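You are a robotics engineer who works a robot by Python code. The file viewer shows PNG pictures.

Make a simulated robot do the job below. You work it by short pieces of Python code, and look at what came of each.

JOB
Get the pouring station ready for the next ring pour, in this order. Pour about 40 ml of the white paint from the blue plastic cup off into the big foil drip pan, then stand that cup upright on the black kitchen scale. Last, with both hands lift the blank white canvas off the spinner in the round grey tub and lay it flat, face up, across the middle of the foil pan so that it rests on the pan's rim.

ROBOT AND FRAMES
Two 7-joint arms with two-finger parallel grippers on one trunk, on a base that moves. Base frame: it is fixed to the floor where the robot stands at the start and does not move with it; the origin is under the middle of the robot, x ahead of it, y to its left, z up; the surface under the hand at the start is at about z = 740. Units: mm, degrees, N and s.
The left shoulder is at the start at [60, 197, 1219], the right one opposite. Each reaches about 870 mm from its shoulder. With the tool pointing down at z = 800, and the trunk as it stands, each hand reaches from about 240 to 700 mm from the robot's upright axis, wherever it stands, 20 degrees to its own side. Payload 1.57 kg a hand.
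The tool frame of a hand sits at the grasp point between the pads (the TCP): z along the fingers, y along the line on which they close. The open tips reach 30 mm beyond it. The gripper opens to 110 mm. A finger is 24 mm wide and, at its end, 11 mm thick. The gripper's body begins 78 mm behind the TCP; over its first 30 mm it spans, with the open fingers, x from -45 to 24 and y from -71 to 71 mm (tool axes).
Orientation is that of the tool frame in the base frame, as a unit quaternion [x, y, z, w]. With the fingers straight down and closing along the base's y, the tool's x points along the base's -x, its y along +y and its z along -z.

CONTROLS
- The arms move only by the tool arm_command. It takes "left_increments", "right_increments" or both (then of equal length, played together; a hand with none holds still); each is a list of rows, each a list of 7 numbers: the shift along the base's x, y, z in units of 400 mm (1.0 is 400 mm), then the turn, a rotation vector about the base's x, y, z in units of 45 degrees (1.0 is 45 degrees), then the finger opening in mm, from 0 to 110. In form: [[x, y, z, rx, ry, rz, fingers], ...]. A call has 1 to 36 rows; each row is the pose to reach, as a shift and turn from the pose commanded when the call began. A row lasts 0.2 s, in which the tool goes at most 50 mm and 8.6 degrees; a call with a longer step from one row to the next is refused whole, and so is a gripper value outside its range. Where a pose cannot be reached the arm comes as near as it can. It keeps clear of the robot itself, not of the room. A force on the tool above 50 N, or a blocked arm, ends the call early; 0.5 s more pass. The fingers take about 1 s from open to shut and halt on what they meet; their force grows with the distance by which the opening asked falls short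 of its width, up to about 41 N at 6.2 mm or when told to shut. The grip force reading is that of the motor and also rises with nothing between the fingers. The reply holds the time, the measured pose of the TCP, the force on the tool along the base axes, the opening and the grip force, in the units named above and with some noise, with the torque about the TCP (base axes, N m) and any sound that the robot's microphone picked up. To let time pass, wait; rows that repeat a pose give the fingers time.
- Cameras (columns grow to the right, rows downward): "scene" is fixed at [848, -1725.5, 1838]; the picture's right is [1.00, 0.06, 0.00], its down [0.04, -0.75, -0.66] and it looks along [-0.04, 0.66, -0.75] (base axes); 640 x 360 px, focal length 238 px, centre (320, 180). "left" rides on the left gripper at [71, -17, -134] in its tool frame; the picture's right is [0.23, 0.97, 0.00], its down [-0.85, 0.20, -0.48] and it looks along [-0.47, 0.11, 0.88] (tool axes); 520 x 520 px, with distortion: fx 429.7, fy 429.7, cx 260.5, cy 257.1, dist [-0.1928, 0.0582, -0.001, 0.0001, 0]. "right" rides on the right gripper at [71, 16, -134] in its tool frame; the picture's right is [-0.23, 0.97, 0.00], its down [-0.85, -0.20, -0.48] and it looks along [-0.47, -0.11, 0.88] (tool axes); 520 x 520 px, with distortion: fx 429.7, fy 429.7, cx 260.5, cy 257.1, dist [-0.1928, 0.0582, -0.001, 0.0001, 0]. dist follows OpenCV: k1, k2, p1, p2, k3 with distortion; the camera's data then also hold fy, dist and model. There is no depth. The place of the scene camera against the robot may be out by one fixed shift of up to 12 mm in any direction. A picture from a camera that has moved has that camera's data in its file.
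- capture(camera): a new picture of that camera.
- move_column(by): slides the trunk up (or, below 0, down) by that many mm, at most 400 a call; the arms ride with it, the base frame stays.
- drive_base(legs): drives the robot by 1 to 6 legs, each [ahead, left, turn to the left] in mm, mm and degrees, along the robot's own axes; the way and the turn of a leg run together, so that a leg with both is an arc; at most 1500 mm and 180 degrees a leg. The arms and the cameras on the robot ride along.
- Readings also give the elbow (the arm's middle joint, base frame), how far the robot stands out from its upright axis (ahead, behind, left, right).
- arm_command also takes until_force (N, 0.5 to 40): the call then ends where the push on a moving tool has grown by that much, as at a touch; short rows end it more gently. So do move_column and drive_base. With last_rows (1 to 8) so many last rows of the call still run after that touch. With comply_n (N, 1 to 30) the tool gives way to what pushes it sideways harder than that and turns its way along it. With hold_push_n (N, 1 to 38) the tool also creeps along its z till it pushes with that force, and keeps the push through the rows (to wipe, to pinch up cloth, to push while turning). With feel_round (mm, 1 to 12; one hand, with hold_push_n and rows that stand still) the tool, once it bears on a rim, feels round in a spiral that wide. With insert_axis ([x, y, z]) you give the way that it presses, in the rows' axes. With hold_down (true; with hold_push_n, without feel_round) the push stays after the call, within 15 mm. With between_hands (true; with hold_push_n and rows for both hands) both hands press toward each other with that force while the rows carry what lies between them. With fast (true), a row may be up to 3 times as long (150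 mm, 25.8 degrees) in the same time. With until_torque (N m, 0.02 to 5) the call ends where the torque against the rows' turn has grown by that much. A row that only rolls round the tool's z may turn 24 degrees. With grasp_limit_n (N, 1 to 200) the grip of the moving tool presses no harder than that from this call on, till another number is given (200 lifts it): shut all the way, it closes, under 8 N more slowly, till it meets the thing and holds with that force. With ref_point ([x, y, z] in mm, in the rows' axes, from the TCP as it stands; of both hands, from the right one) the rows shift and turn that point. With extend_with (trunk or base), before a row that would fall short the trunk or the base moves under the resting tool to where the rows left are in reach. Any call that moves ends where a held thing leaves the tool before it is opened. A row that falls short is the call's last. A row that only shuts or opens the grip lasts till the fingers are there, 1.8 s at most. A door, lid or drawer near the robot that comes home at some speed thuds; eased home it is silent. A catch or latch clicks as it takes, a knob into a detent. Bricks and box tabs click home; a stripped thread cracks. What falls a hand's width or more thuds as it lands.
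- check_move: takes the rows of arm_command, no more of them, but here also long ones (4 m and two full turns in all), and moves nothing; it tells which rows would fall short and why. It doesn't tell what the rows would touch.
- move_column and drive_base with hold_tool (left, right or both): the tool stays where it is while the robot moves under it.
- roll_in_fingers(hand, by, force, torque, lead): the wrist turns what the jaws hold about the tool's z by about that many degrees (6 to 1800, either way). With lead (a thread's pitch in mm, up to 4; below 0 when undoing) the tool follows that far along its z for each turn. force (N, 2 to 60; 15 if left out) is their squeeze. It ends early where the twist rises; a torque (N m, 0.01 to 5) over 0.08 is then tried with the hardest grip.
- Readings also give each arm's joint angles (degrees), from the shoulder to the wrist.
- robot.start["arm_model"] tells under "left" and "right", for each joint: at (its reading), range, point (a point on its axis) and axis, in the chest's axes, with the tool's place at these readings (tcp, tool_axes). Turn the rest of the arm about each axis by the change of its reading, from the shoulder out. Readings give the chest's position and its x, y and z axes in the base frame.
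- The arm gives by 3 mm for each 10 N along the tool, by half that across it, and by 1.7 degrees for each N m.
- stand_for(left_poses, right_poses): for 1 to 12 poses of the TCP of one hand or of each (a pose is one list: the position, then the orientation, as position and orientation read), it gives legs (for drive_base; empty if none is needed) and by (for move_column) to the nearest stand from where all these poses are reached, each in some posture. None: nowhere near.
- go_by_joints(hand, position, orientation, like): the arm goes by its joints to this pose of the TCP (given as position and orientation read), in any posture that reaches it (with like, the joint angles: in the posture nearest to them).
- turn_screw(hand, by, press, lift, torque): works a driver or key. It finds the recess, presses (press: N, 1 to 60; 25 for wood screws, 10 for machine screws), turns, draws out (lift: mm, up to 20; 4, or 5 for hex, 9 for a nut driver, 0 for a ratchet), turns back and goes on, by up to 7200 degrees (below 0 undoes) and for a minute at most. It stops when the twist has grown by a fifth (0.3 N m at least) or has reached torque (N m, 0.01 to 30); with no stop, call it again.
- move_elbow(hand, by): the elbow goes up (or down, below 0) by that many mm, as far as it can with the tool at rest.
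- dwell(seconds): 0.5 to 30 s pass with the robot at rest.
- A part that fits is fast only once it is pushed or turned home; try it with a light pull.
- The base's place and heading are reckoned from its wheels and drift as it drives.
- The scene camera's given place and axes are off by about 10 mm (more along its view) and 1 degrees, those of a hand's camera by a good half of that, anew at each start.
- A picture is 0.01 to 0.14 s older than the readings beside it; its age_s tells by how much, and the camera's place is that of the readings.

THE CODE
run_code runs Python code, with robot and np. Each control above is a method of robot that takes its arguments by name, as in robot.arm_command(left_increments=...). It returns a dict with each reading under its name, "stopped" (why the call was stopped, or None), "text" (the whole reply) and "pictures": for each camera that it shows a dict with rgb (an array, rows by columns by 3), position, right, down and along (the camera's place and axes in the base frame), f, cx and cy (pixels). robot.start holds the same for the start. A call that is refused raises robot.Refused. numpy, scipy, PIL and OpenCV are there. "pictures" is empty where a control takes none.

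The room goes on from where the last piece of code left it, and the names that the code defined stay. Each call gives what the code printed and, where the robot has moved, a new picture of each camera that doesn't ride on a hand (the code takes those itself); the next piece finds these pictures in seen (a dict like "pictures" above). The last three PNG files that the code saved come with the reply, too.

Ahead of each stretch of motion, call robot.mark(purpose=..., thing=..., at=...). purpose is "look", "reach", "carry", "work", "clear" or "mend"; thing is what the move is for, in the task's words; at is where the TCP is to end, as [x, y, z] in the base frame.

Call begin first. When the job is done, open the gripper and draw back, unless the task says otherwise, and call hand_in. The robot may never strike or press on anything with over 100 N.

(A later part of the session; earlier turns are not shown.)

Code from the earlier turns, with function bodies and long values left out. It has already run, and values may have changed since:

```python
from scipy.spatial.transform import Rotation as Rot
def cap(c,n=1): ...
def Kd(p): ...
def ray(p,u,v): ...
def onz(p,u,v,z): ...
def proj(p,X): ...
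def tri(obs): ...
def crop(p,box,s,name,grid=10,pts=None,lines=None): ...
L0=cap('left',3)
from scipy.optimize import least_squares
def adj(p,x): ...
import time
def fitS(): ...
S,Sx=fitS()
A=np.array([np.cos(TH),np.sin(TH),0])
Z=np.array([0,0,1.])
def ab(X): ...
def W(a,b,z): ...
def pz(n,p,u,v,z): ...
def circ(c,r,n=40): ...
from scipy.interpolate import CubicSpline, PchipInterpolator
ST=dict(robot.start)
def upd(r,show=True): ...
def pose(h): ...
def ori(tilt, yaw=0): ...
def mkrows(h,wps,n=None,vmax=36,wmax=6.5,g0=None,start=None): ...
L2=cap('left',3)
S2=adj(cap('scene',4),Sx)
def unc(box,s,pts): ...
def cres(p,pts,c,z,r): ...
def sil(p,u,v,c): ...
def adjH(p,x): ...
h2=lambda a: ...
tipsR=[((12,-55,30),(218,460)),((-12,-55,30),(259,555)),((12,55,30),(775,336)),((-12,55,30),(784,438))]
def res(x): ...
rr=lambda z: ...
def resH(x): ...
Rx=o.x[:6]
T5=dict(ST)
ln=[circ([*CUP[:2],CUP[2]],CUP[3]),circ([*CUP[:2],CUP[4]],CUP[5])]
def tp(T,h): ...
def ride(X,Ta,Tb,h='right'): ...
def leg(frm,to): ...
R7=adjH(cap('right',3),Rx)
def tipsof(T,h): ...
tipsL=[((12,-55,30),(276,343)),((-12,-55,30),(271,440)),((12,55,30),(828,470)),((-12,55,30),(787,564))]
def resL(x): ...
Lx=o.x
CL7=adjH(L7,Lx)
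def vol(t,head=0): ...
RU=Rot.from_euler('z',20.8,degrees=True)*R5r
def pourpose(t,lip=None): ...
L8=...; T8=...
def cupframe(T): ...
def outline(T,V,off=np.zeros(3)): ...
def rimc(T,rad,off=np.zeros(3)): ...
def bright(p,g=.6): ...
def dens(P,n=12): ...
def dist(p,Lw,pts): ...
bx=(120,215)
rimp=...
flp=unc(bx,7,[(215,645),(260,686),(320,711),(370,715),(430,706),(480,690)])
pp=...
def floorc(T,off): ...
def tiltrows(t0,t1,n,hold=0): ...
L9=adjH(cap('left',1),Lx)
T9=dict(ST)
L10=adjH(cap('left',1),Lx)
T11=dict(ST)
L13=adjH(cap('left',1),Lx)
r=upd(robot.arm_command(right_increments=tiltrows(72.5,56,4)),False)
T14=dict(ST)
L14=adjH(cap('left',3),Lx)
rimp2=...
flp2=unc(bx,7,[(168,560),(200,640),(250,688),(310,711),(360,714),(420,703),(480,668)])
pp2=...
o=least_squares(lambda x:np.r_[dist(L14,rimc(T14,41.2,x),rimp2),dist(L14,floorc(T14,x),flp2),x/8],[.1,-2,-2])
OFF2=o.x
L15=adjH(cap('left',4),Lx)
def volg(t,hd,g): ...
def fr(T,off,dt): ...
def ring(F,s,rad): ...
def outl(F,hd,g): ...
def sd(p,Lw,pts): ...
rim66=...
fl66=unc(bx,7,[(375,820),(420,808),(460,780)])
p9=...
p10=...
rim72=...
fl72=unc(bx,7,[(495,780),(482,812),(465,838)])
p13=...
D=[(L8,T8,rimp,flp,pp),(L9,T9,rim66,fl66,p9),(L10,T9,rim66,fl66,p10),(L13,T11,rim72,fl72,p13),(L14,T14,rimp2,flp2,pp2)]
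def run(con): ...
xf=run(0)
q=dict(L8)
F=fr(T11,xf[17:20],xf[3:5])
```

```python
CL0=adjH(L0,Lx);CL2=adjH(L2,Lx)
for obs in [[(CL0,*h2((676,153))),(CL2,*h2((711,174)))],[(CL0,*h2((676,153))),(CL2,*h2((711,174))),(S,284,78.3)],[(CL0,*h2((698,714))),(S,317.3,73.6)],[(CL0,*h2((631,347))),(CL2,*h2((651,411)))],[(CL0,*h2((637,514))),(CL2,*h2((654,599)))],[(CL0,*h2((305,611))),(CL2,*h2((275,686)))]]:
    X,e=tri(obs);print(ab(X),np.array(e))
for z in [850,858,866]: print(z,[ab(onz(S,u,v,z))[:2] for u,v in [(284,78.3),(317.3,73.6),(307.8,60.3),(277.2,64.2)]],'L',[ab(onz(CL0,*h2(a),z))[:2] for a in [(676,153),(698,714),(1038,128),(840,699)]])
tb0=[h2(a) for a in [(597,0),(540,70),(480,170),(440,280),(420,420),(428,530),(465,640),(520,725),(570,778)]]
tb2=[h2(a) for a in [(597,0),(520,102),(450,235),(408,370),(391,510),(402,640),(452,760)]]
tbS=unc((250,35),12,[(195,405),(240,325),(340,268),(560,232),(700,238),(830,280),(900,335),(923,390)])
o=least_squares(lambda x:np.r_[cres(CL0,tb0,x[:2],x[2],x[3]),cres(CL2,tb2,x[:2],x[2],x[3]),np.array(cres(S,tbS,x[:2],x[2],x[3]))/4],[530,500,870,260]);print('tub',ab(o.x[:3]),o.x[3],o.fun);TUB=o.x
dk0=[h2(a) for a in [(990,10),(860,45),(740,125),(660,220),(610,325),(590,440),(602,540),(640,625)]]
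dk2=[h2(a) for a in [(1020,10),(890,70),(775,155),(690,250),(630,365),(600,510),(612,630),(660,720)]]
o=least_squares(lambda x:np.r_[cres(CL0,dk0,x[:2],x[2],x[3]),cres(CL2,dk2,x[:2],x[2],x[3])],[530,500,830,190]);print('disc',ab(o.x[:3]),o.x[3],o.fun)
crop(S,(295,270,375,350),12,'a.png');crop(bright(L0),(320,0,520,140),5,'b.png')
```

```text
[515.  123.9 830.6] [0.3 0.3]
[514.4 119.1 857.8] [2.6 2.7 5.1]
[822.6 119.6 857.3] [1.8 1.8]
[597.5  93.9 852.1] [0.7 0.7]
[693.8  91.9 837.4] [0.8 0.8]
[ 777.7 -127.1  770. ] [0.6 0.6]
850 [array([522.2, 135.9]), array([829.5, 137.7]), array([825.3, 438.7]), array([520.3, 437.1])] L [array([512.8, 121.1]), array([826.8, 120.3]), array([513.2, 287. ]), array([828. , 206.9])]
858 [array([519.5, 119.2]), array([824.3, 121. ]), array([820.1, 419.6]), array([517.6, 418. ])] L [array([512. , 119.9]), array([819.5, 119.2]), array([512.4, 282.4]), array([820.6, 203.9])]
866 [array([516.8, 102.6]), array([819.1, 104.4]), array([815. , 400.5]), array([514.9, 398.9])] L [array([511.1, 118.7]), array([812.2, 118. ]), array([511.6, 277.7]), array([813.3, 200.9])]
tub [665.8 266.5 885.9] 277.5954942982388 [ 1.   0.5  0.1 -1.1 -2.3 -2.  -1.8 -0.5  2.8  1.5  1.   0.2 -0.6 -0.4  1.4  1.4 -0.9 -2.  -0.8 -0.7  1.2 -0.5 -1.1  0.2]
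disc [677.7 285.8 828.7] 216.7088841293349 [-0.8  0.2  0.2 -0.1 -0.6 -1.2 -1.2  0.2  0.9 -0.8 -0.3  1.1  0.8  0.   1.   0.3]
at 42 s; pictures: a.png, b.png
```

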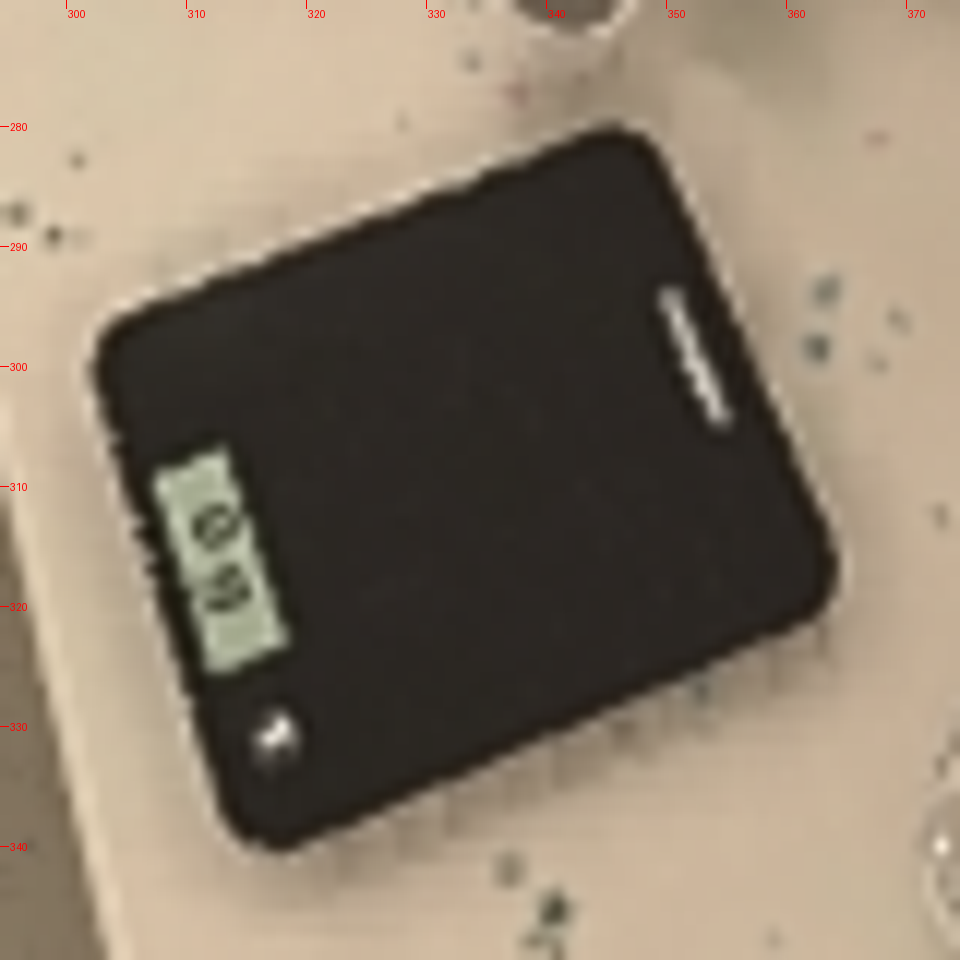

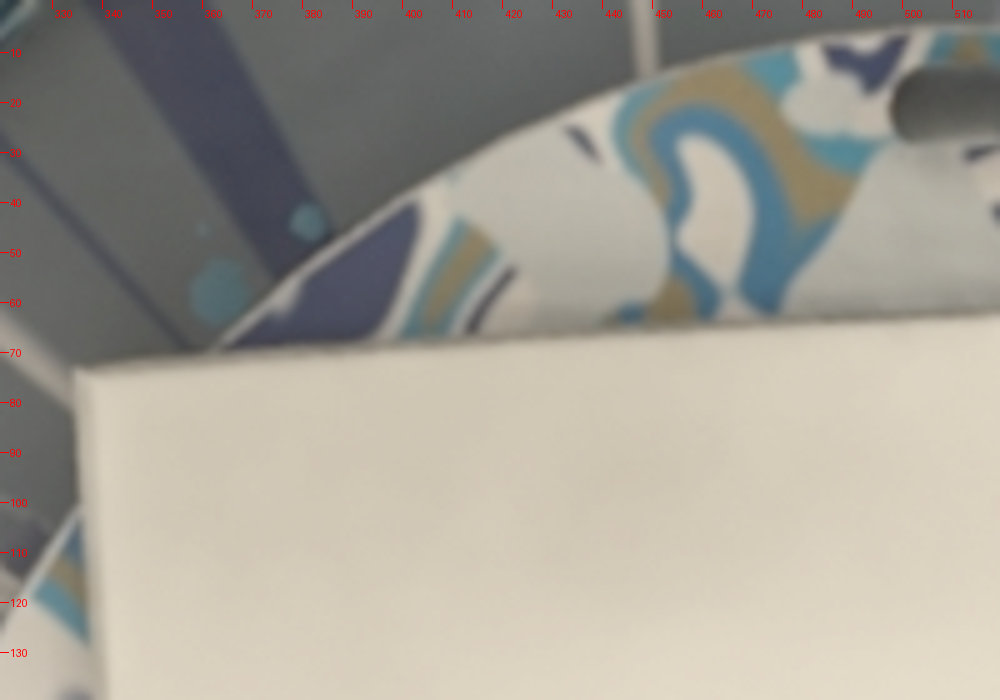

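```python
RS=Rot.from_euler('z',-22,degrees=True)*RU
RLc=ori(84,20.8-90);RRc=ori(84,20.8+90)
base=ab([*ST['robot x, y, heading'][:2],0]);print(base)
n=26
rr_=mkrows('right',[(W(480,-1285,965),Rot.from_rotvec(-A*np.radians(6))*RU,0),(W(400,-1510,955),Rot.from_euler('z',-12,degrees=True)*RU,0),(W(335,-1695,858),RS,0)],n=n,g0=0)
rl_=mkrows('left',[(W(base[0]+642,base[1]+190,1020),RLc,110)],n=n)
c=robot.check_move(left_increments=rl_,right_increments=rr_);print(c['text'])
if 'every row' in c['text']:
    robot.mark(purpose='carry',thing='blue plastic cup onto the black kitchen scale',at=W(335,-1695,820).tolist())
    r=upd(robot.arm_command(left_increments=rl_,right_increments=rr_))
    R16=adjH(cap('right',3),Rx);L16=adjH(cap('left',3),Lx);T16=dict(ST);S16=adj(cap('scene',4),Sx)
    crop(R16,(0,0,520,520),2,'a.png',grid=20,lines=[ride(l,T5,T16) for l in ln]);crop(L16,(0,0,520,520),2,'b.png',grid=20)
    crop(S16,(240,240,400,360),7,'c.png',lines=[ride(l,T5,T16) for l in ln]+[circ(W(335,-1695,760),28)])
```

```text
[ -157.7 -1174.2     0. ]
every row is in reach
time_s: 48.3
left_position: [802.5, -747.2, 1019.9]
left_orientation: [0.567, 0.822, -0.03, 0.044]
left_force: [-0.1, 0.4, -0.1]
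left_wrist_torque: [0.0, 0.0, -0.02]
left_opening: 110.0
left_finger_force: 0.0
left_joint angles: [8.7, 53.4, 16.1, 50.8, -6.9, 76.7, -87.6]
left_elbow: [494.9, -819.7, 1299.4]
right_position: [915.8, -1465.9, 858.0]
right_orientation: [0.005, 0.845, -0.006, 0.534]
right_force: [-0.3, 0.1, -0.4]
right_wrist_torque: [-0.02, 0.03, 0.0]
right_opening: 68.4
right_finger_force: 8.1
right_joint angles: [51.7, 58.8, 4.4, 119.0, -26.5, -61.0, -2.8]
right_elbow: [640.7, -1457.6, 1269.2]
left joints allow a turn about the tool's z of: [90.0, -280.0]
right joints allow a turn about the tool's z of: [300.0, -260.0]
trunk travel left (down, up): [-635.0, 355.0]
robot x, y, heading: [269.6, -1153.7, 20.8]
stands out: [712.0, 327.0, 299.0, 579.0]
chest position: [273.7, -1151.6, 1139.8]
chest axes: [[0.9334, 0.3587, -0.0027], [-0.3587, 0.9335, 0.0012], [0.0029, -0.0002, 1.0]]
at 48 s; pictures: scene, a.png, b.png, c.png
```

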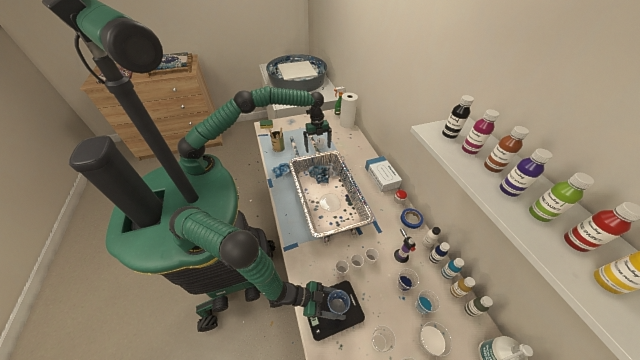

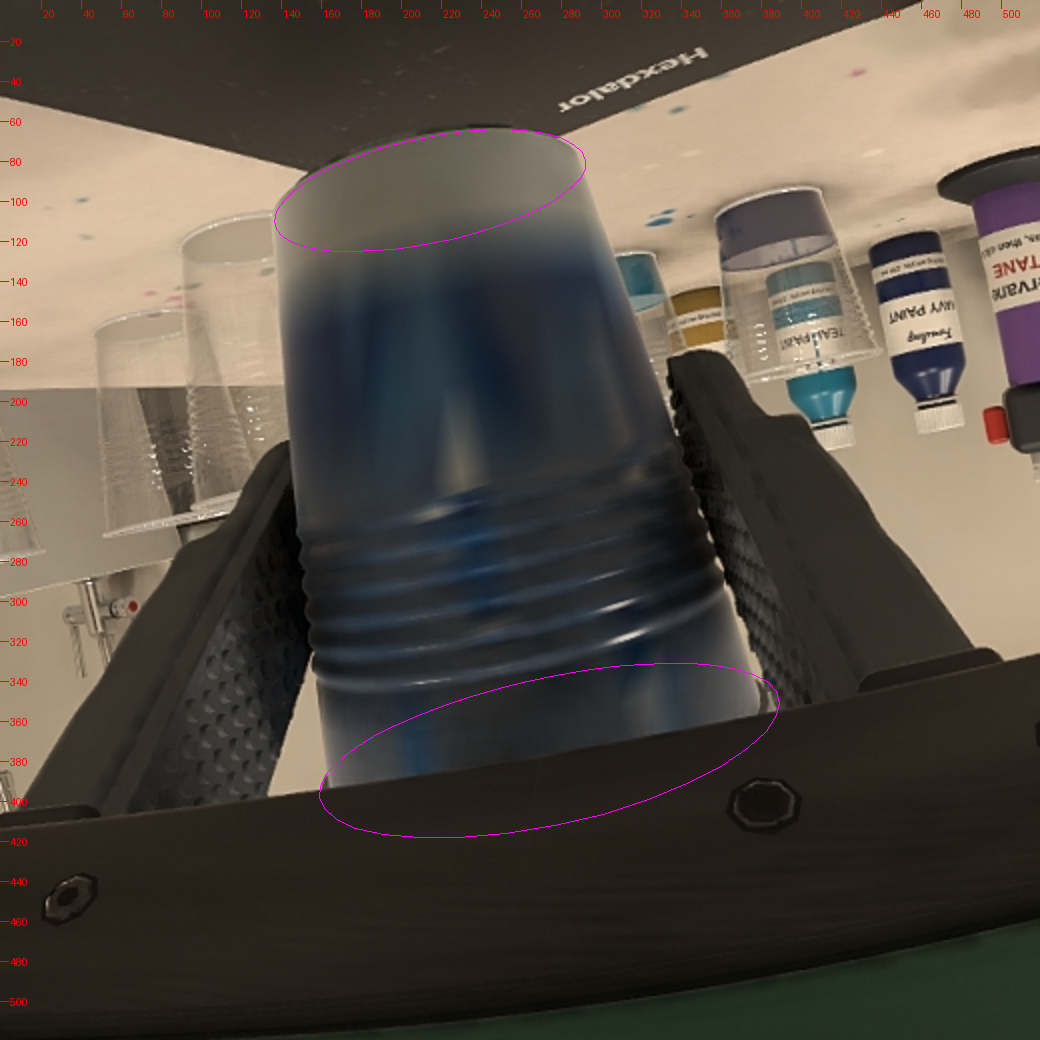

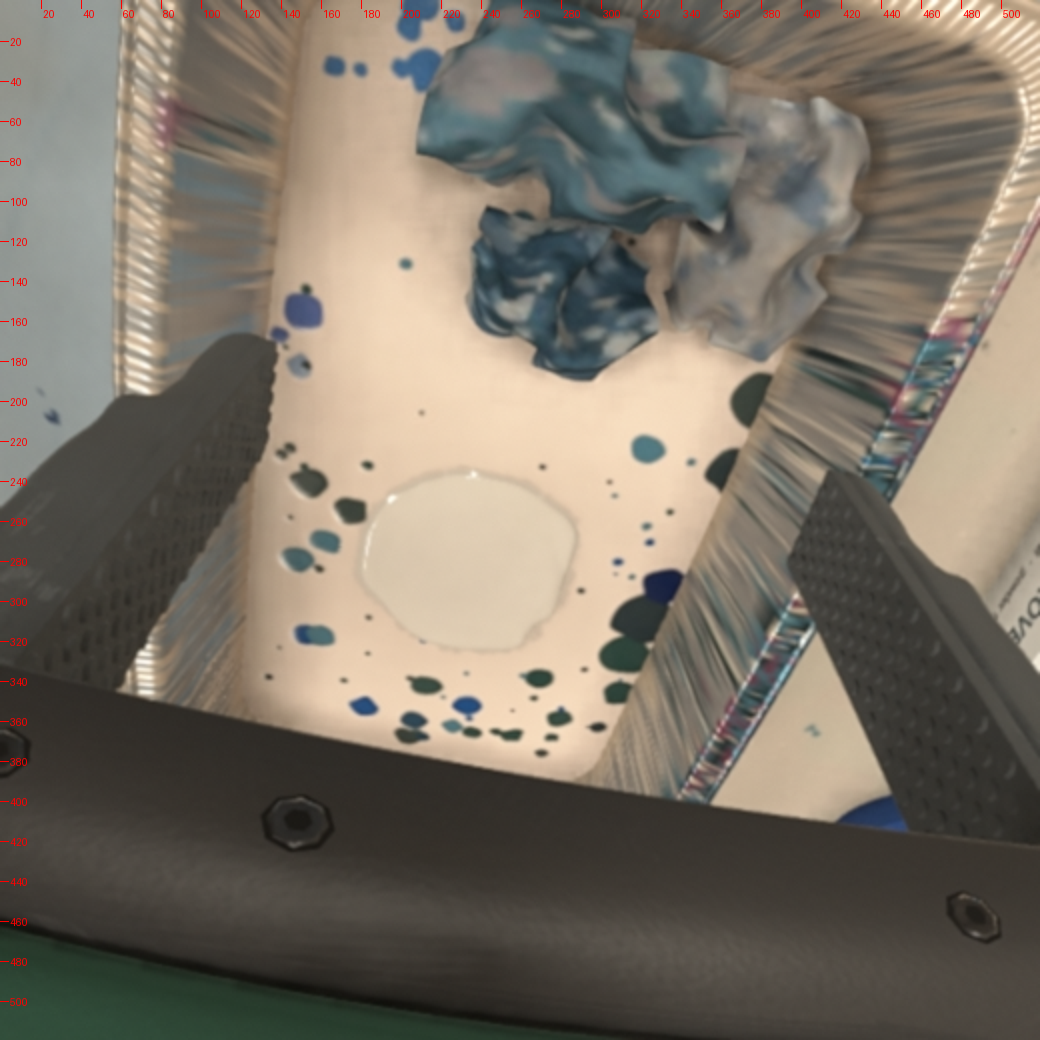

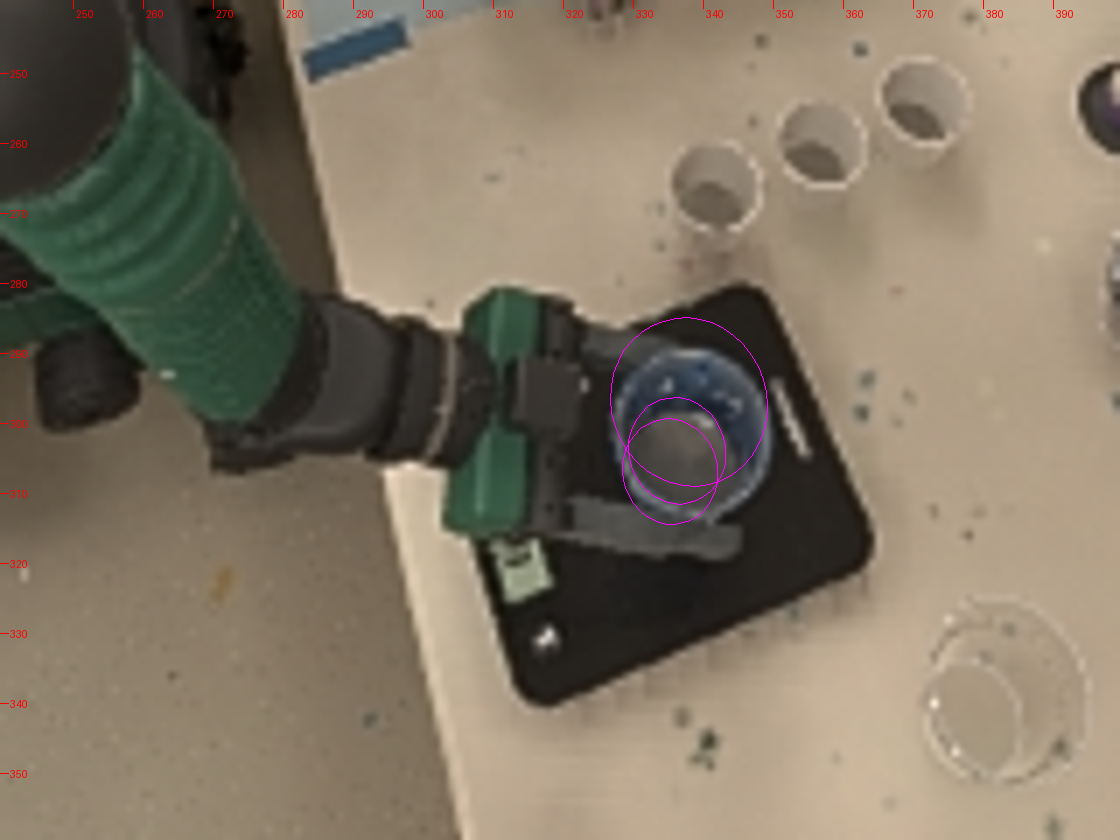

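```python
c=cupframe(T16)[0];u,v=unc((240,240),7,[(693,434)])[0];dS=c-onz(S16,u,v,c[2]);print(dS)
Sq=dict(S16);Sq['position']=S16['position']+dS
X,e=tri([(R16,*h2((634,80))),(Sq,352.5,299.2)]);print(ab(X),e)
tg=W(330,-1695,0)+dS;ztop=X[2];assert 745<ztop<778
p,R=pose('right');d=tg-p;d[2]=0
zend=ztop+60-10
rows=[];N=int(np.ceil((p[2]-zend)/4))
for i in range(1,N+1): rows.append([*((d*min(1,i/4)+Z*(zend-p[2])*i/N)/400),0,0,0,0])
r=upd(robot.arm_command(right_increments=rows,until_force=2.0))
R17=adjH(cap('right',2),Rx);T17=dict(ST);S17=adj(cap('scene',3),Sx)
crop(R17,(0,0,520,520),2,'a.png',grid=20);crop(S17,(240,240,400,360),7,'c.png')
```

```text
[-2.3 14.4  0. ]
[  417.4 -1674.7   757. ] [np.float64(0.5147145812660142), np.float64(0.514714581265904)]
time_s: 51.3
left_position: [802.3, -747.0, 1019.7]
left_orientation: [0.567, 0.822, -0.03, 0.044]
left_force: [0.2, 0.4, -0.5]
left_wrist_torque: [-0.03, 0.0, 0.02]
left_opening: 110.0
left_finger_force: 0.1
left_joint angles: [8.7, 53.4, 16.1, 50.8, -6.9, 76.8, -87.6]
left_elbow: [494.9, -819.7, 1299.4]
right_position: [908.3, -1452.5, 816.9]
right_orientation: [0.005, 0.845, -0.005, 0.534]
right_force: [-0.5, -0.3, -0.3]
right_wrist_torque: [-0.02, 0.03, 0.0]
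right_opening: 68.4
right_finger_force: 7.8
right_joint angles: [51.2, 66.1, 5.2, 116.9, -24.6, -65.3, -6.3]
right_elbow: [655.3, -1460.7, 1229.7]
right joints allow a turn about the tool's z of: [280.0, -250.0]
trunk travel left (down, up): [-635.0, 355.0]
robot x, y, heading: [269.6, -1153.7, 20.8]
stands out: [712.0, 327.0, 299.0, 563.0]
chest position: [273.6, -1151.5, 1139.3]
chest axes: [[0.9334, 0.3587, -0.0027], [-0.3587, 0.9334, 0.0011], [0.0029, -0.0001, 1.0]]
stopped in row 12 (right hand): the force on the tool changed by as much as was asked; the commanded pose now lies on the row's line, as far along as the tool got
at 51 s; pictures: scene, a.png, c.png
```

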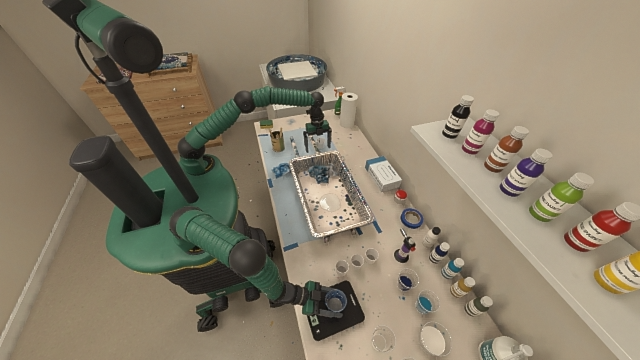

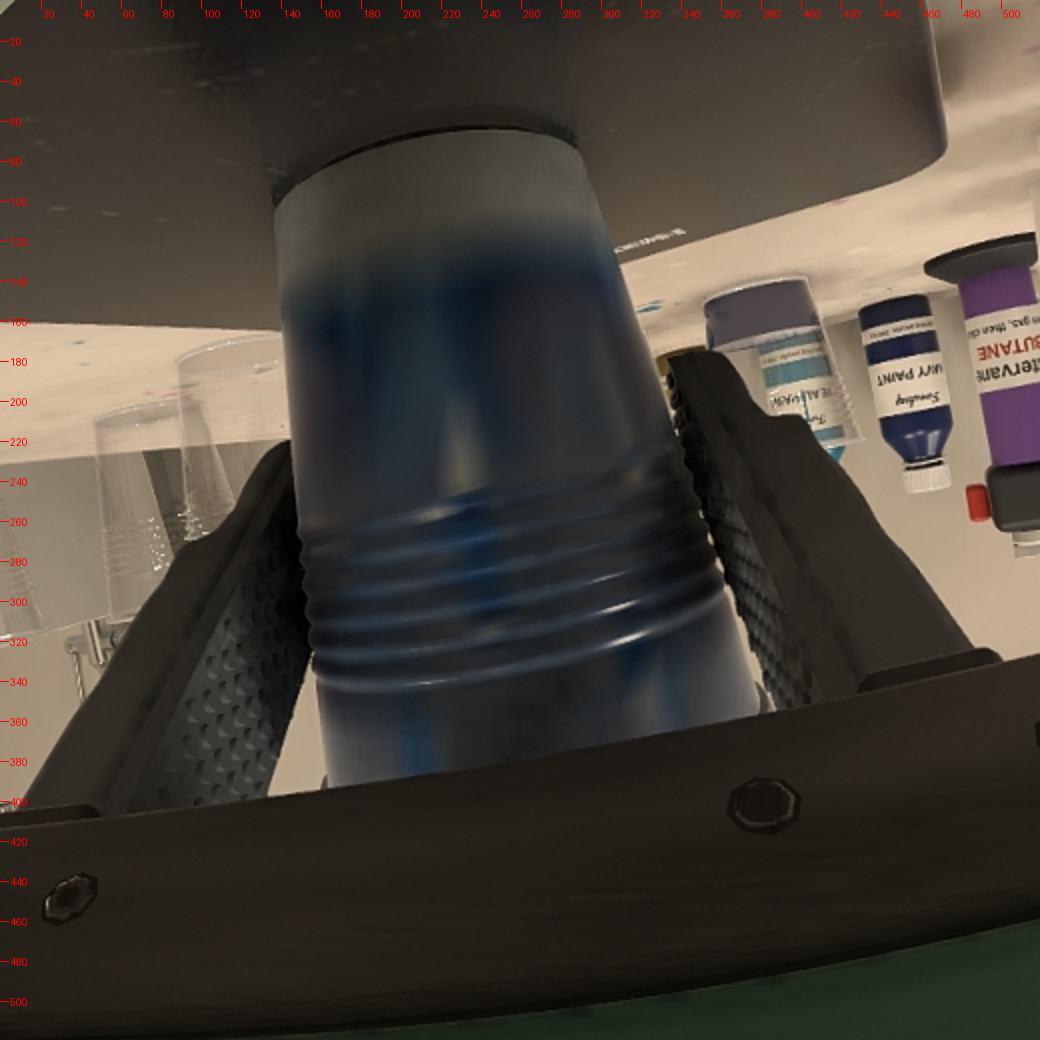

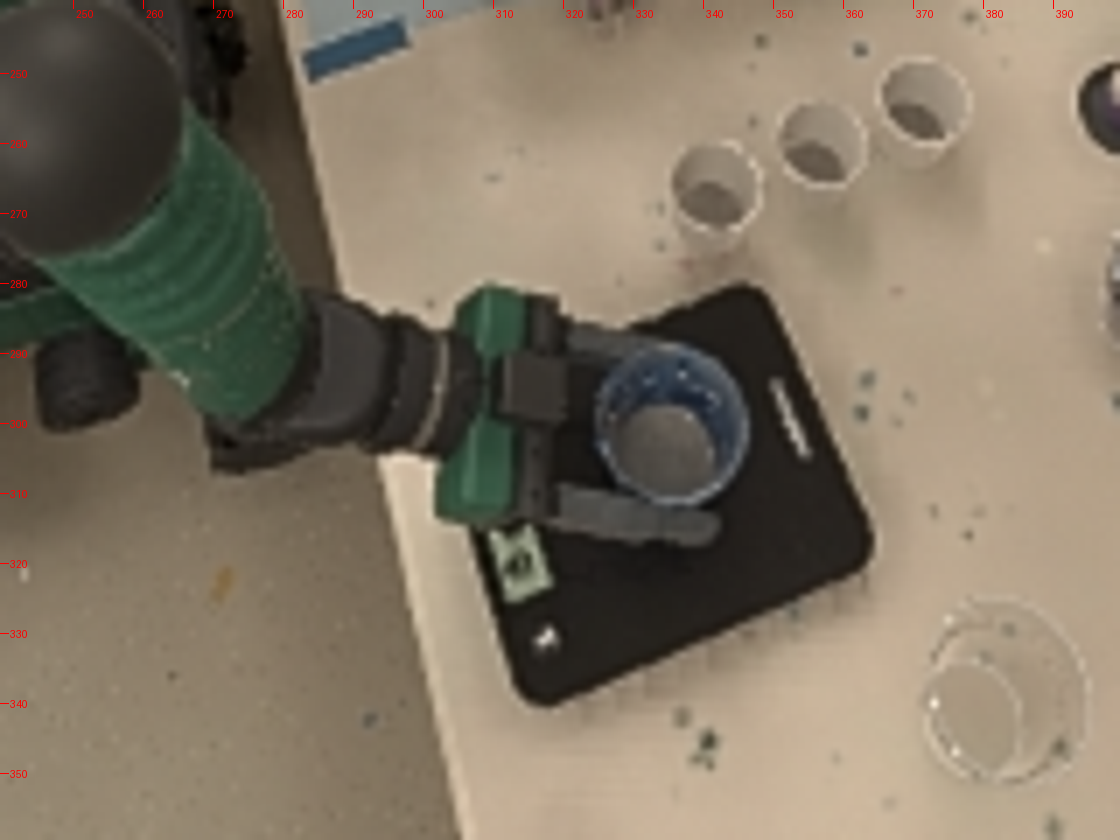

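```python
p,R=pose('right');zt=R.apply([0,0,1]);pe=W(base[0]+642,base[1]-190,1020)
rows=[[0,0,0,0,0,0,110]]+mkrows('right',[(p-60*zt+70*Z,R,110),(pe,RRc,110)],g0=110)
c=robot.check_move(right_increments=rows);print(len(rows),c['text'])
if 'every row' in c['text']:
    robot.mark(purpose='clear',thing='blue plastic cup',at=pe.tolist())
    r=upd(robot.arm_command(right_increments=rows))
    R18=adjH(cap('right',3),Rx);L18=adjH(cap('left',3),Lx);T18=dict(ST);S18=adj(cap('scene',8),Sx)
    crop(R18,(0,0,520,520),2,'a.png',grid=20);crop(S18,(285,265,385,350),11,'c.png')
    print([ab(onz(CL0,*h2(a),762)) for a in [(47,0),(155,385),(272,727)]],ab(onz(S,274,109.5,762)),ab(onz(S,258.5,64,762)))
    print(tri([(CL0,*h2((60,330))),(S,264,93)]))
```

```text
27 every row is in reach
Traceback (most recent call last):
  File "code27", line 7, in <module>
    r=upd(robot.arm_command(right_increments=rows))
          ~~~~~~~~~~~~~~~~~^^^^^^^^^^^^^^^^^^^^^^^
Refused: row 21 steps farther than a row can; nothing moved
at 51 s; pictures: scene
```

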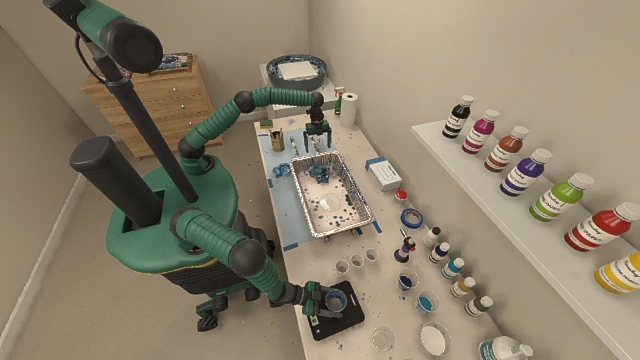

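```python
rows=[[0,0,0,0,0,0,110]]+mkrows('right',[(p-60*zt+70*Z,R,110),(pe,RRc,110)],g0=110,n=29)
d=np.diff(np.array(rows),axis=0);print(np.linalg.norm(d[:,:3],axis=1).max()*400,np.linalg.norm(d[:,3:6],axis=1).max()*45)
# clearance of the hand from the cup along the way
hp=np.array([[x,y,z] for x in(-12,12) for y in(-70,-55,55,70) for z in(-70,-40,-10,30)]+[[x,y,-78] for x in(-45,24) for y in(-71,0,71)]+[[90,16,-120]])
cl=[]
for w in rows:
    X=p+np.array(w[:3])*400+(Rot.from_rotvec(np.radians(np.array(w[3:6])*45))*R).apply(hp)
    cl.append(np.hypot(np.maximum(0,np.linalg.norm(X[:,:2]-p[:2],axis=1)-42),np.maximum(0,X[:,2]-856)).min())
print(np.array(cl));assert min(cl)>10
robot.mark(purpose='clear',thing='blue plastic cup',at=pe.tolist())
r=upd(robot.arm_command(right_increments=rows))
R18=adjH(cap('right',3),Rx);L18=adjH(cap('left',3),Lx);T18=dict(ST);S18=adj(cap('scene',8),Sx)
crop(R18,(0,0,520,520),2,'a.png',grid=20);crop(S18,(285,265,385,350),11,'c.png')
print([ab(onz(CL0,*h2(a),762)) for a in [(47,0),(155,385),(272,727)]],ab(onz(S,274,109.5,762)),ab(onz(S,258.5,64,762)))
```

```text
32.85551505965096 9.37048522453644
[ 13.1  13.4  13.6  13.1  21.4  37.8  46.2  53.8  61.4  69.   76.9  85.   92.8 100.2 107.2 113.7 119.7 126.8 136.5 149.1 164.6 182.9 203.7 227.
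 252.4 267.7 283.  295.4 303.4 306.2]
Traceback (most recent call last):
  File "code28", line 12, in <module>
    r=upd(robot.arm_command(right_increments=rows))
          ~~~~~~~~~~~~~~~~~^^^^^^^^^^^^^^^^^^^^^^^
Refused: row 26 steps farther than a row can; nothing moved
at 51 s; pictures: scene
```

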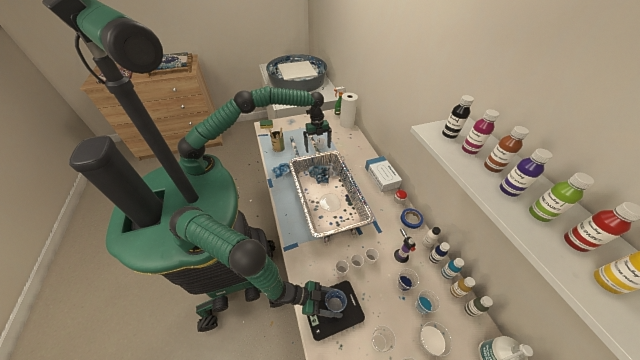

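```python
def mkrows(h,wps,n=None,vmax=36,wmax=6.5,g0=None,start=None):
    p0,R0_=start or pose(h); g0=ST[h+'_opening'] if g0 is None else g0
    Q=[np.r_[0,0,0,0,0,0,min(g0,110)]]
    for p,R,g in wps: Q.append(np.r_[np.array(p)-p0,np.degrees((R*R0_.inv()).as_rotvec()),g])
    Q=np.array(Q)
    def arc(Q,m):
        d=np.diff(Q,axis=0);return np.r_[0,np.cumsum(np.maximum(np.maximum(np.linalg.norm(d[:,:3],axis=1)/vmax,np.linalg.norm(d[:,3:6],axis=1)/wmax),m))]
    s=arc(Q,1e-3);f=PchipInterpolator(s,Q);sd_=np.linspace(0,s[-1],400);a=arc(f(sd_),1e-7)
    if n is None: n=int(min(36,max(3,np.ceil(a[-1]+2.5))))
    k=np.arange(n)+.5;ramp=min(3,n/2);v=np.minimum(1,np.minimum(k,n-k)/ramp);u=np.interp(np.cumsum(v)/v.sum()*a[-1],a,sd_)
    X=f(u);X[:,:3]/=400;X[:,3:6]/=45;X[:,6]=np.clip(X[:,6],0,110)
    return X.tolist()
rows=[[0,0,0,0,0,0,110]]+mkrows('right',[(p-60*zt+70*Z,R,110),(pe,RRc,110)],g0=110,wmax=7.5)
d=np.diff(np.array(rows),axis=0);print(len(rows),np.linalg.norm(d[:,:3],axis=1).max()*400,np.linalg.norm(d[:,3:6],axis=1).max()*45)
robot.mark(purpose='clear',thing='blue plastic cup',at=pe.tolist())
r=upd(robot.arm_command(right_increments=rows))
R18=adjH(cap('right',3),Rx);L18=adjH(cap('left',3),Lx);T18=dict(ST);S18=adj(cap('scene',8),Sx)
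crop(R18,(0,0,520,520),2,'a.png',grid=20);crop(S18,(285,265,385,350),11,'c.png')
print([ab(onz(CL0,*h2(a),762)) for a in [(47,0),(155,385),(272,727)]],ab(onz(S,274,109.5,762)),ab(onz(S,258.5,64,762)))
```

```text
24 35.42492445675185 7.381776882787008
time_s: 57.6
left_position: [800.8, -746.2, 1020.0]
left_orientation: [0.567, 0.822, -0.03, 0.044]
left_force: [0.1, -0.2, -0.5]
left_wrist_torque: [0.01, 0.02, 0.03]
left_opening: 110.0
left_finger_force: 0.0
left_joint angles: [8.7, 53.1, 16.1, 51.1, -6.9, 76.7, -87.6]
left_elbow: [495.4, -818.1, 1297.1]
right_position: [938.2, -1102.8, 1020.2]
right_orientation: [0.822, -0.567, -0.043, -0.032]
right_force: [-0.9, -0.2, 0.2]
right_wrist_torque: [-0.01, 0.01, 0.02]
right_opening: 109.7
right_finger_force: 0.0
right_joint angles: [-7.6, 53.4, -22.5, 51.7, -155.4, -78.4, 78.5]
right_elbow: [640.2, -1196.1, 1297.8]
right joints allow a turn about the tool's z of: [100.0, -250.0]
trunk travel left (down, up): [-635.0, 355.0]
robot x, y, heading: [269.6, -1153.7, 20.8]
stands out: [712.0, 327.0, 300.0, 306.0]
chest position: [273.6, -1150.5, 1138.0]
chest axes: [[0.9334, 0.3588, -0.0033], [-0.3588, 0.9334, -0.0001], [0.003, 0.0013, 1.0]]
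[array([ 392.6, -182.8,  762. ]), array([ 611.9, -183.1,  762. ]), array([ 884.7, -183.4,  762. ])] [ 361.9 -185.1  762. ] [364.3 707.6 762. ]
at 58 s; pictures: scene, a.png, c.png
```

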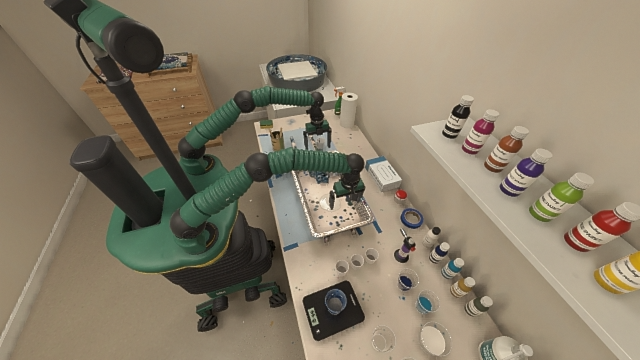

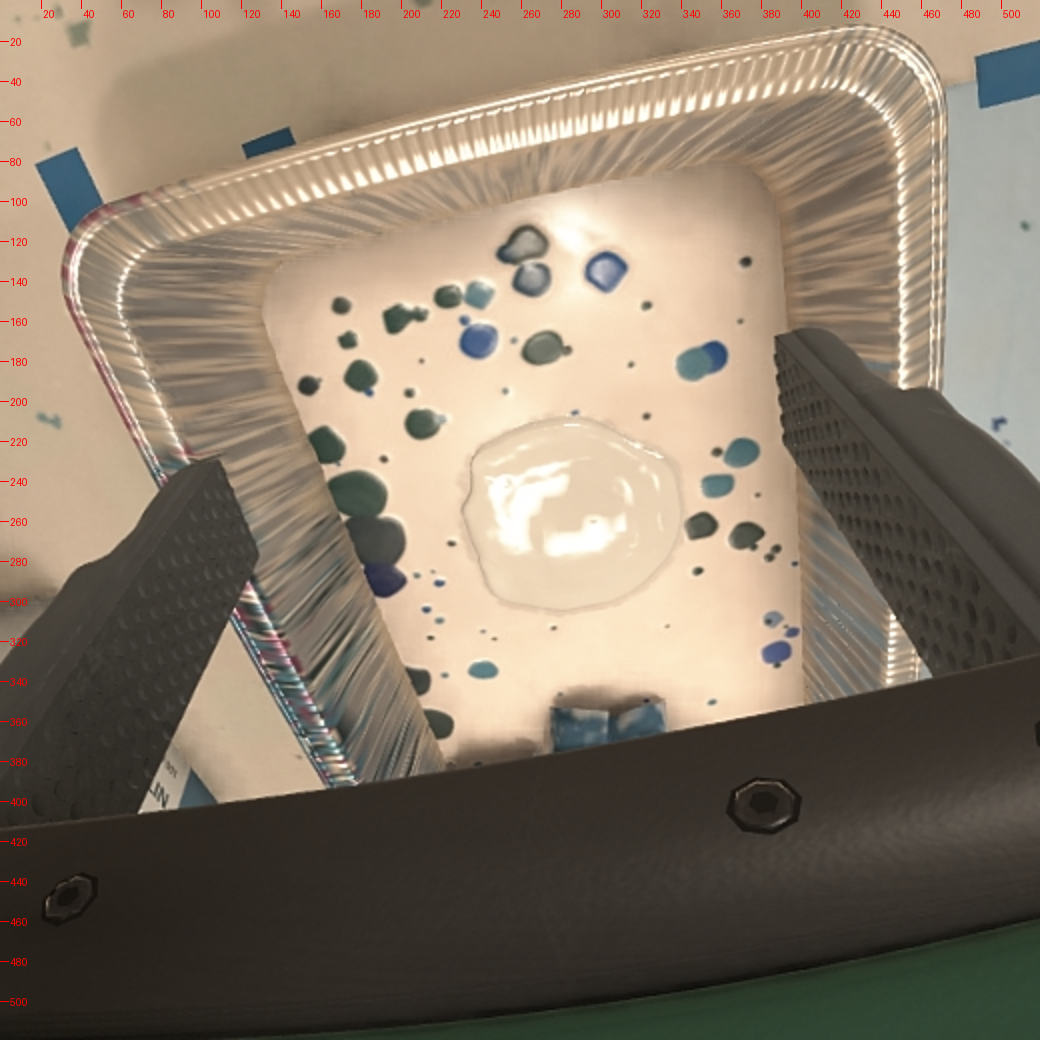

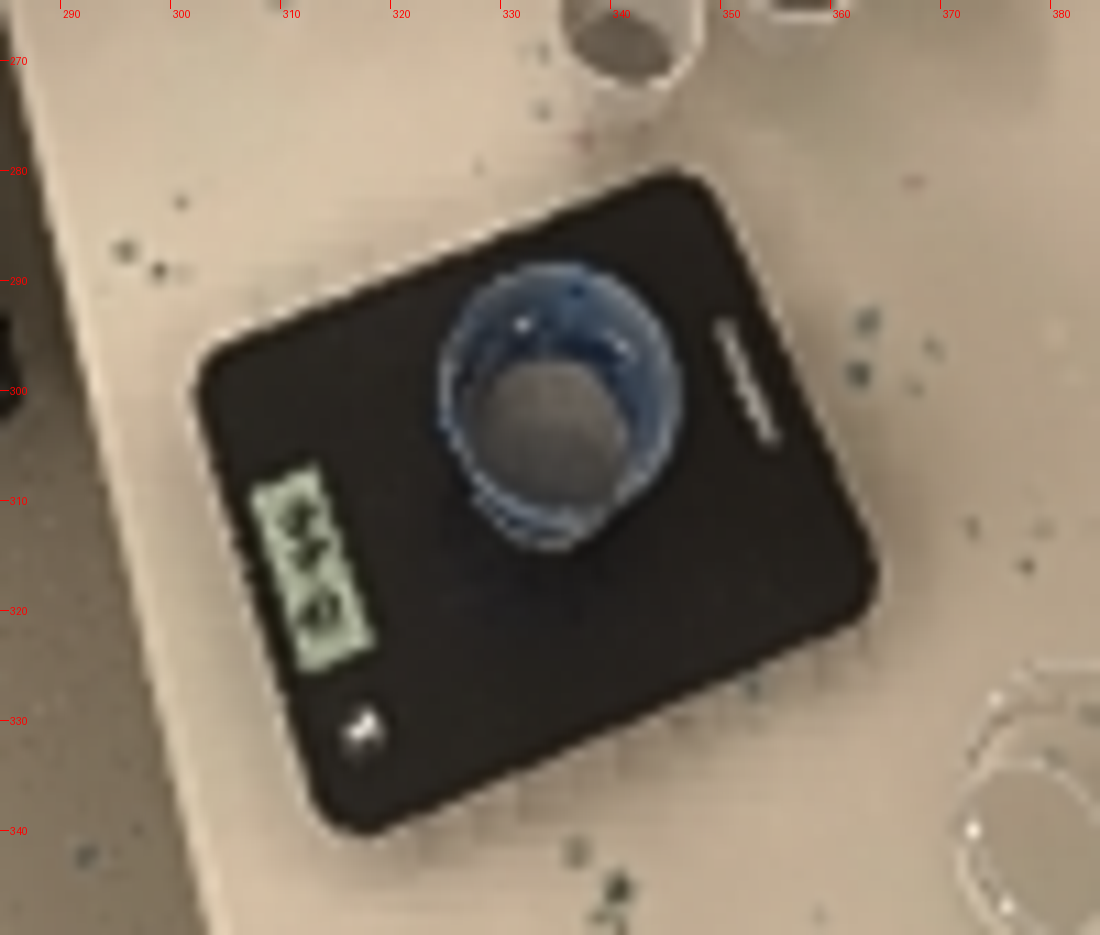

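```python
pics={'L16':(L16,0),'R18':(R18,1),'L14':(L14,0),'L7':(CL7,0)}
sp=[dict(L16=(648,449),R18=(483,670),L14=(696,173)),dict(L16=(539,678),R18=(422,423),L14=(508,400)),dict(L16=(467,705),R18=(478,341),L14=(425,414)),dict(L16=(364,706),R18=(606,272),L14=(317,393)),
dict(L16=(542,467),R18=(554,628),L14=(584,164)),dict(L16=(368,465),R18=(698,571),L14=(399,116),L7=(48,341)),dict(L16=(406,264),R18=(712,702)),dict(L16=(269,677),R18=(746,261)),dict(L16=(581,590),R18=(452,543),L14=(580,313)),
dict(L16=(541,753),R18=(342,305),L14=(486,483)),dict(L16=(597,727),R18=(308,385),L14=(551,467)),dict(L16=(304,311),R18=(776,652),L7=(201,290)),dict(L16=(334,66),L7=(433,341)),dict(L16=(360,69),L7=(431,362))]
names=list(pics)
def cams(x): return {n:adjH(adjH(pics[n][0],x[6*pics[n][1]:6*pics[n][1]+6]),x[13+6*i:19+6*i]) for i,n in enumerate(names)}
def rs(x):
    C=cams(x);sg=np.array([4,4,4,.45,.45,.45]);r=[(x[:6]+Lx)/sg,(x[6:12]+Rx)/sg,x[13:37]/np.tile([.8,.8,.8,.15,.15,.15],4)]
    for i,s in enumerate(sp):
        X=np.r_[x[37+2*i:39+2*i],x[12]]
        for n,o in s.items(): r.append((proj(C[n],X)[0]-h2(o))/.6)
    for p_,xx,T,h,tt in[(L16,x[:6],T16,'left',tipsL),(R18,x[6:12],T18,'right',tipsR)]:
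        pt,Rt=tp(T,h);c=adjH(p_,xx)
        for t,o in tt:
            t=np.array(t,float);t[1]+=np.sign(t[1])*3;r.append((proj(c,pt+Rt.apply(t))[0]-h2(o))/2.5)
    return np.concatenate(r)
x0=np.r_[np.zeros(12),765,np.zeros(24),np.concatenate([onz(L16,*h2(s['L16']),765)[:2] for s in sp])]
o=least_squares(rs,x0);print(np.round(o.x[:13],2).tolist(),np.sqrt((o.fun**2).mean()));C=cams(o.x);Lx2=Lx+o.x[:6];Rx2=Rx+o.x[6:12]
for z in [840,844,848]:
    f=lambda n,L,k:np.array([ab(onz(C[n],*h2(a),z))[k] for a in L])
    print(z,'near',f('L16',[(120,5),(113,200),(114,390)],0),f('L14',[(141,0),(108,170),(78,340)],0),f('L7',[(0,154),(300,214),(590,282)],0),f('R18',[(947,120),(947,250),(943,390),(919,650)],0))
    print('   far',f('L16',[(1038,232),(900,490),(815,630),(712,800)],0),f('L14',[(1038,172),(850,362),(640,570)],0),f('R18',[(70,310),(160,478),(238,630),(325,785)],0),np.array([ab(onz(R7,*h2(a),z))[0] for a in [(500,97),(700,50),(900,12)]]))
    print('   ends',f('L7',[(660,410),(600,580),(530,772)],1),f('R18',[(180,180),(500,100),(820,30)],1),f('L14',[(215,568),(470,658)],1))
    print('   inner',f('R18',[(897,250),(125,320)],0),f('L16',[(168,300),(925,335)],0))
```

```text
[-0.3, 2.92, 1.72, -0.42, 0.21, 0.36, -1.16, 0.16, 0.01, -0.15, -0.34, -0.0, 777.0] 0.41488317779190736
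840 near [326.2 325.4 325.1] [324.4 325.7 325.8] [331.3 332.  332.4] [322.  322.1 322.5 326.5]
   far [658.1 657.  654.5 654.6] [655.5 654.  653.2] [652.1 650.6 653.2 655.7] [655.9 653.5 652.1]
   ends [-860.5 -861.4 -862.9] [-1409.6 -1406.2 -1406.9] [-1429.1 -1425.4]
   inner [342.2 632.3] [348.  633.9]
844 near [328.  327.2 326.9] [325.8 327.  327.2] [330.5 331.2 331.6] [323.9 324.  324.3 328.3]
   far [655.5 654.5 652.  652. ] [652.8 651.3 650.5] [649.6 648.1 650.7 653.2] [646.7 644.5 643.1]
   ends [-861.5 -862.4 -863.9] [-1410.1 -1406.7 -1407.4] [-1423.4 -1419.7]
   inner [343.8 630.1] [349.5 631.6]
848 near [329.8 329.  328.7] [327.2 328.4 328.5] [329.7 330.3 330.7] [325.8 325.9 326.2 330.1]
   far [652.9 651.9 649.5 649.5] [650.1 648.6 647.9] [647.2 645.7 648.2 650.6] [637.6 635.4 634.1]
   ends [-862.6 -863.5 -864.9] [-1410.6 -1407.3 -1407.9] [-1417.7 -1414.1]
   inner [345.4 627.8] [351.  629.4]
at 58 s; pictures: none, as the robot has not moved
```

```python
def rect(a0,a1,b0,b1,z): return np.array([W(a0,b0,z),W(a1,b0,z),W(a1,b1,z),W(a0,b1,z),W(a0,b0,z)])
crop(bright(S18),(150,180,310,345),6,'a.png',lines=[rect(base[0]-289,base[0]+289,base[1]-250,base[1]+250,75)])
crop(bright(S2),(215,55,295,200),7,'b.png',lines=[np.array([W(363,-185,762),W(363,-185,0),W(363,707,0),W(363,707,762),W(363,-185,762)])])
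for z in (75,): print(ab(onz(S,277,297,z))-base,ab(onz(S,207,323,z))-base)
```

```text
[ 224.6 -201.9   75. ] [-233.  -219.4   75. ]
at 58 s; pictures: a.png, b.png
```

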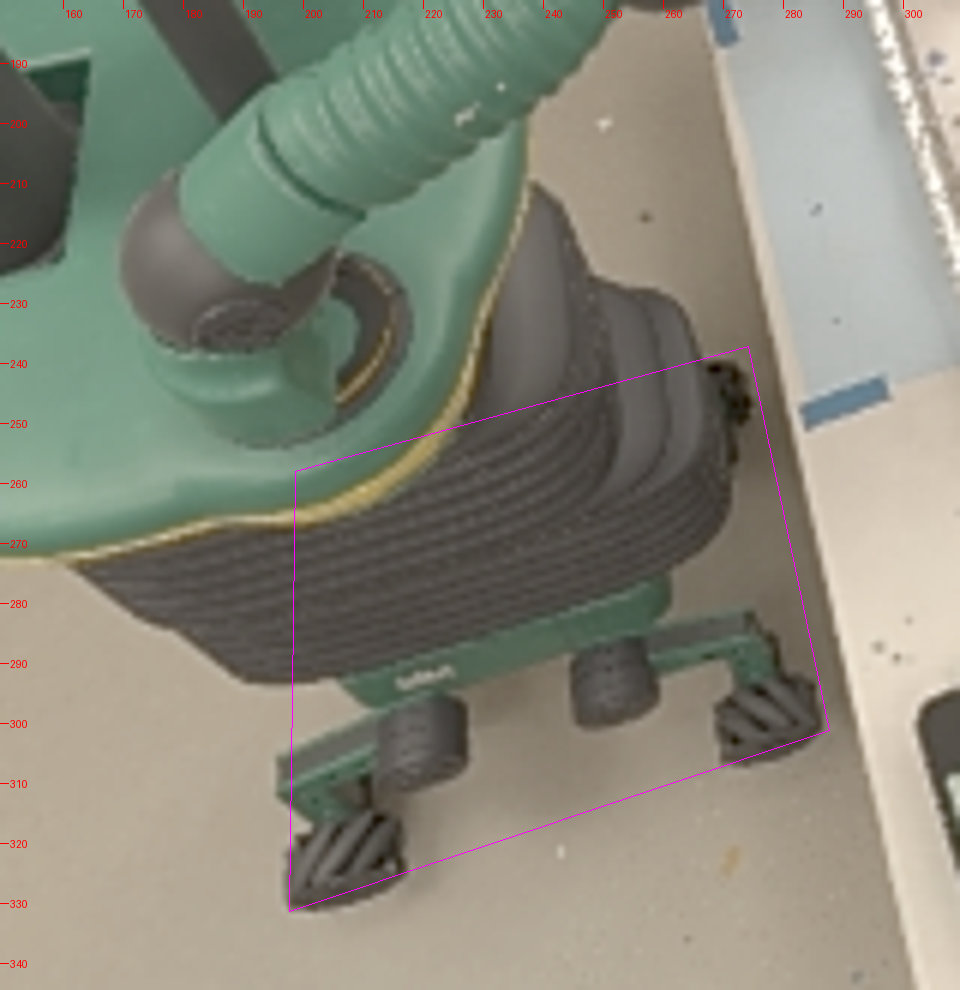

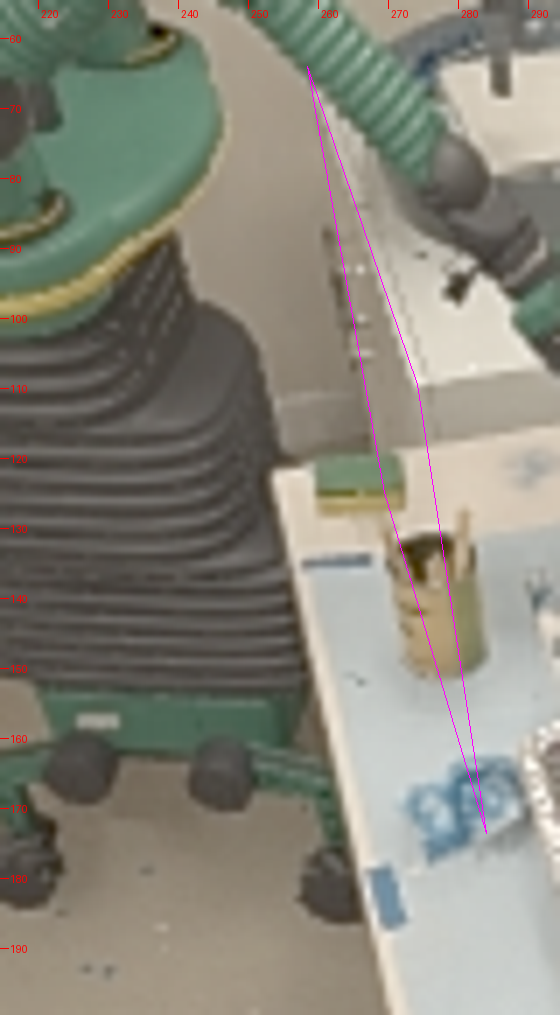

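```python
b0=np.array(ST['robot x, y, heading']);b1=np.r_[W(-160,70,0)[:2],20.8];b2=np.r_[W(18,272,0)[:2],20.8]
legs=[leg(b0,b1),leg(b1,b2)];print(legs)
robot.mark(purpose='reach',thing='blank white canvas',at=W(666,100,875).tolist())
r=upd(robot.drive_base(legs=legs))
def look(): return adjH(cap('left',3),Lx2),adjH(cap('right',3),Rx2),adj(cap('scene',6),Sx),dict(ST)
L20,R20,S20,T20=look()
crop(L20,(0,0,520,520),2,'a.png',grid=20);crop(R20,(0,0,520,520),2,'b.png',grid=20)
crop(S20,(180,0,360,170),6,'c.png',pts=tipsof(T20,'left')+tipsof(T20,'right'))
print(ab(pose('left')[0]),ab(pose('right')[0]))
```

```text
[[-2.342099826097725, 1244.2452199233157, 0.0], [178.0, 202.00000000000003, 0.0]]
time_s: 74.7
left_position: [511.6, 632.5, 1021.7]
left_orientation: [0.587, 0.808, -0.03, 0.044]
left_force: [1.0, -0.8, -0.2]
left_wrist_torque: [0.06, 0.11, -0.04]
left_opening: 110.0
left_finger_force: 0.0
left_joint angles: [10.6, 52.7, 16.4, 52.3, -6.3, 75.9, -89.2]
left_elbow: [197.3, 582.9, 1300.9]
right_position: [629.6, 271.2, 1022.0]
right_orientation: [0.807, -0.588, -0.044, -0.034]
right_force: [-1.2, -0.3, 0.3]
right_wrist_torque: [0.11, -0.06, -0.02]
right_opening: 109.7
right_finger_force: 0.1
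right_joint angles: [-9.4, 52.7, -22.8, 52.6, -155.9, -78.0, 79.9]
right_elbow: [320.4, 198.0, 1302.3]
trunk travel left (down, up): [-634.0, 356.0]
robot x, y, heading: [-39.1, 257.8, 17.9]
stands out: [713.0, 331.0, 307.0, 308.0]
chest position: [-28.5, 244.9, 1140.4]
chest axes: [[0.9508, 0.3096, -0.0058], [-0.3095, 0.9508, 0.0142], [0.0099, -0.0117, 0.9999]]
[ 702.9  409.6 1021.7] [ 684.9   29.9 1022. ]
at 75 s; pictures: scene, a.png, b.png, c.png
```

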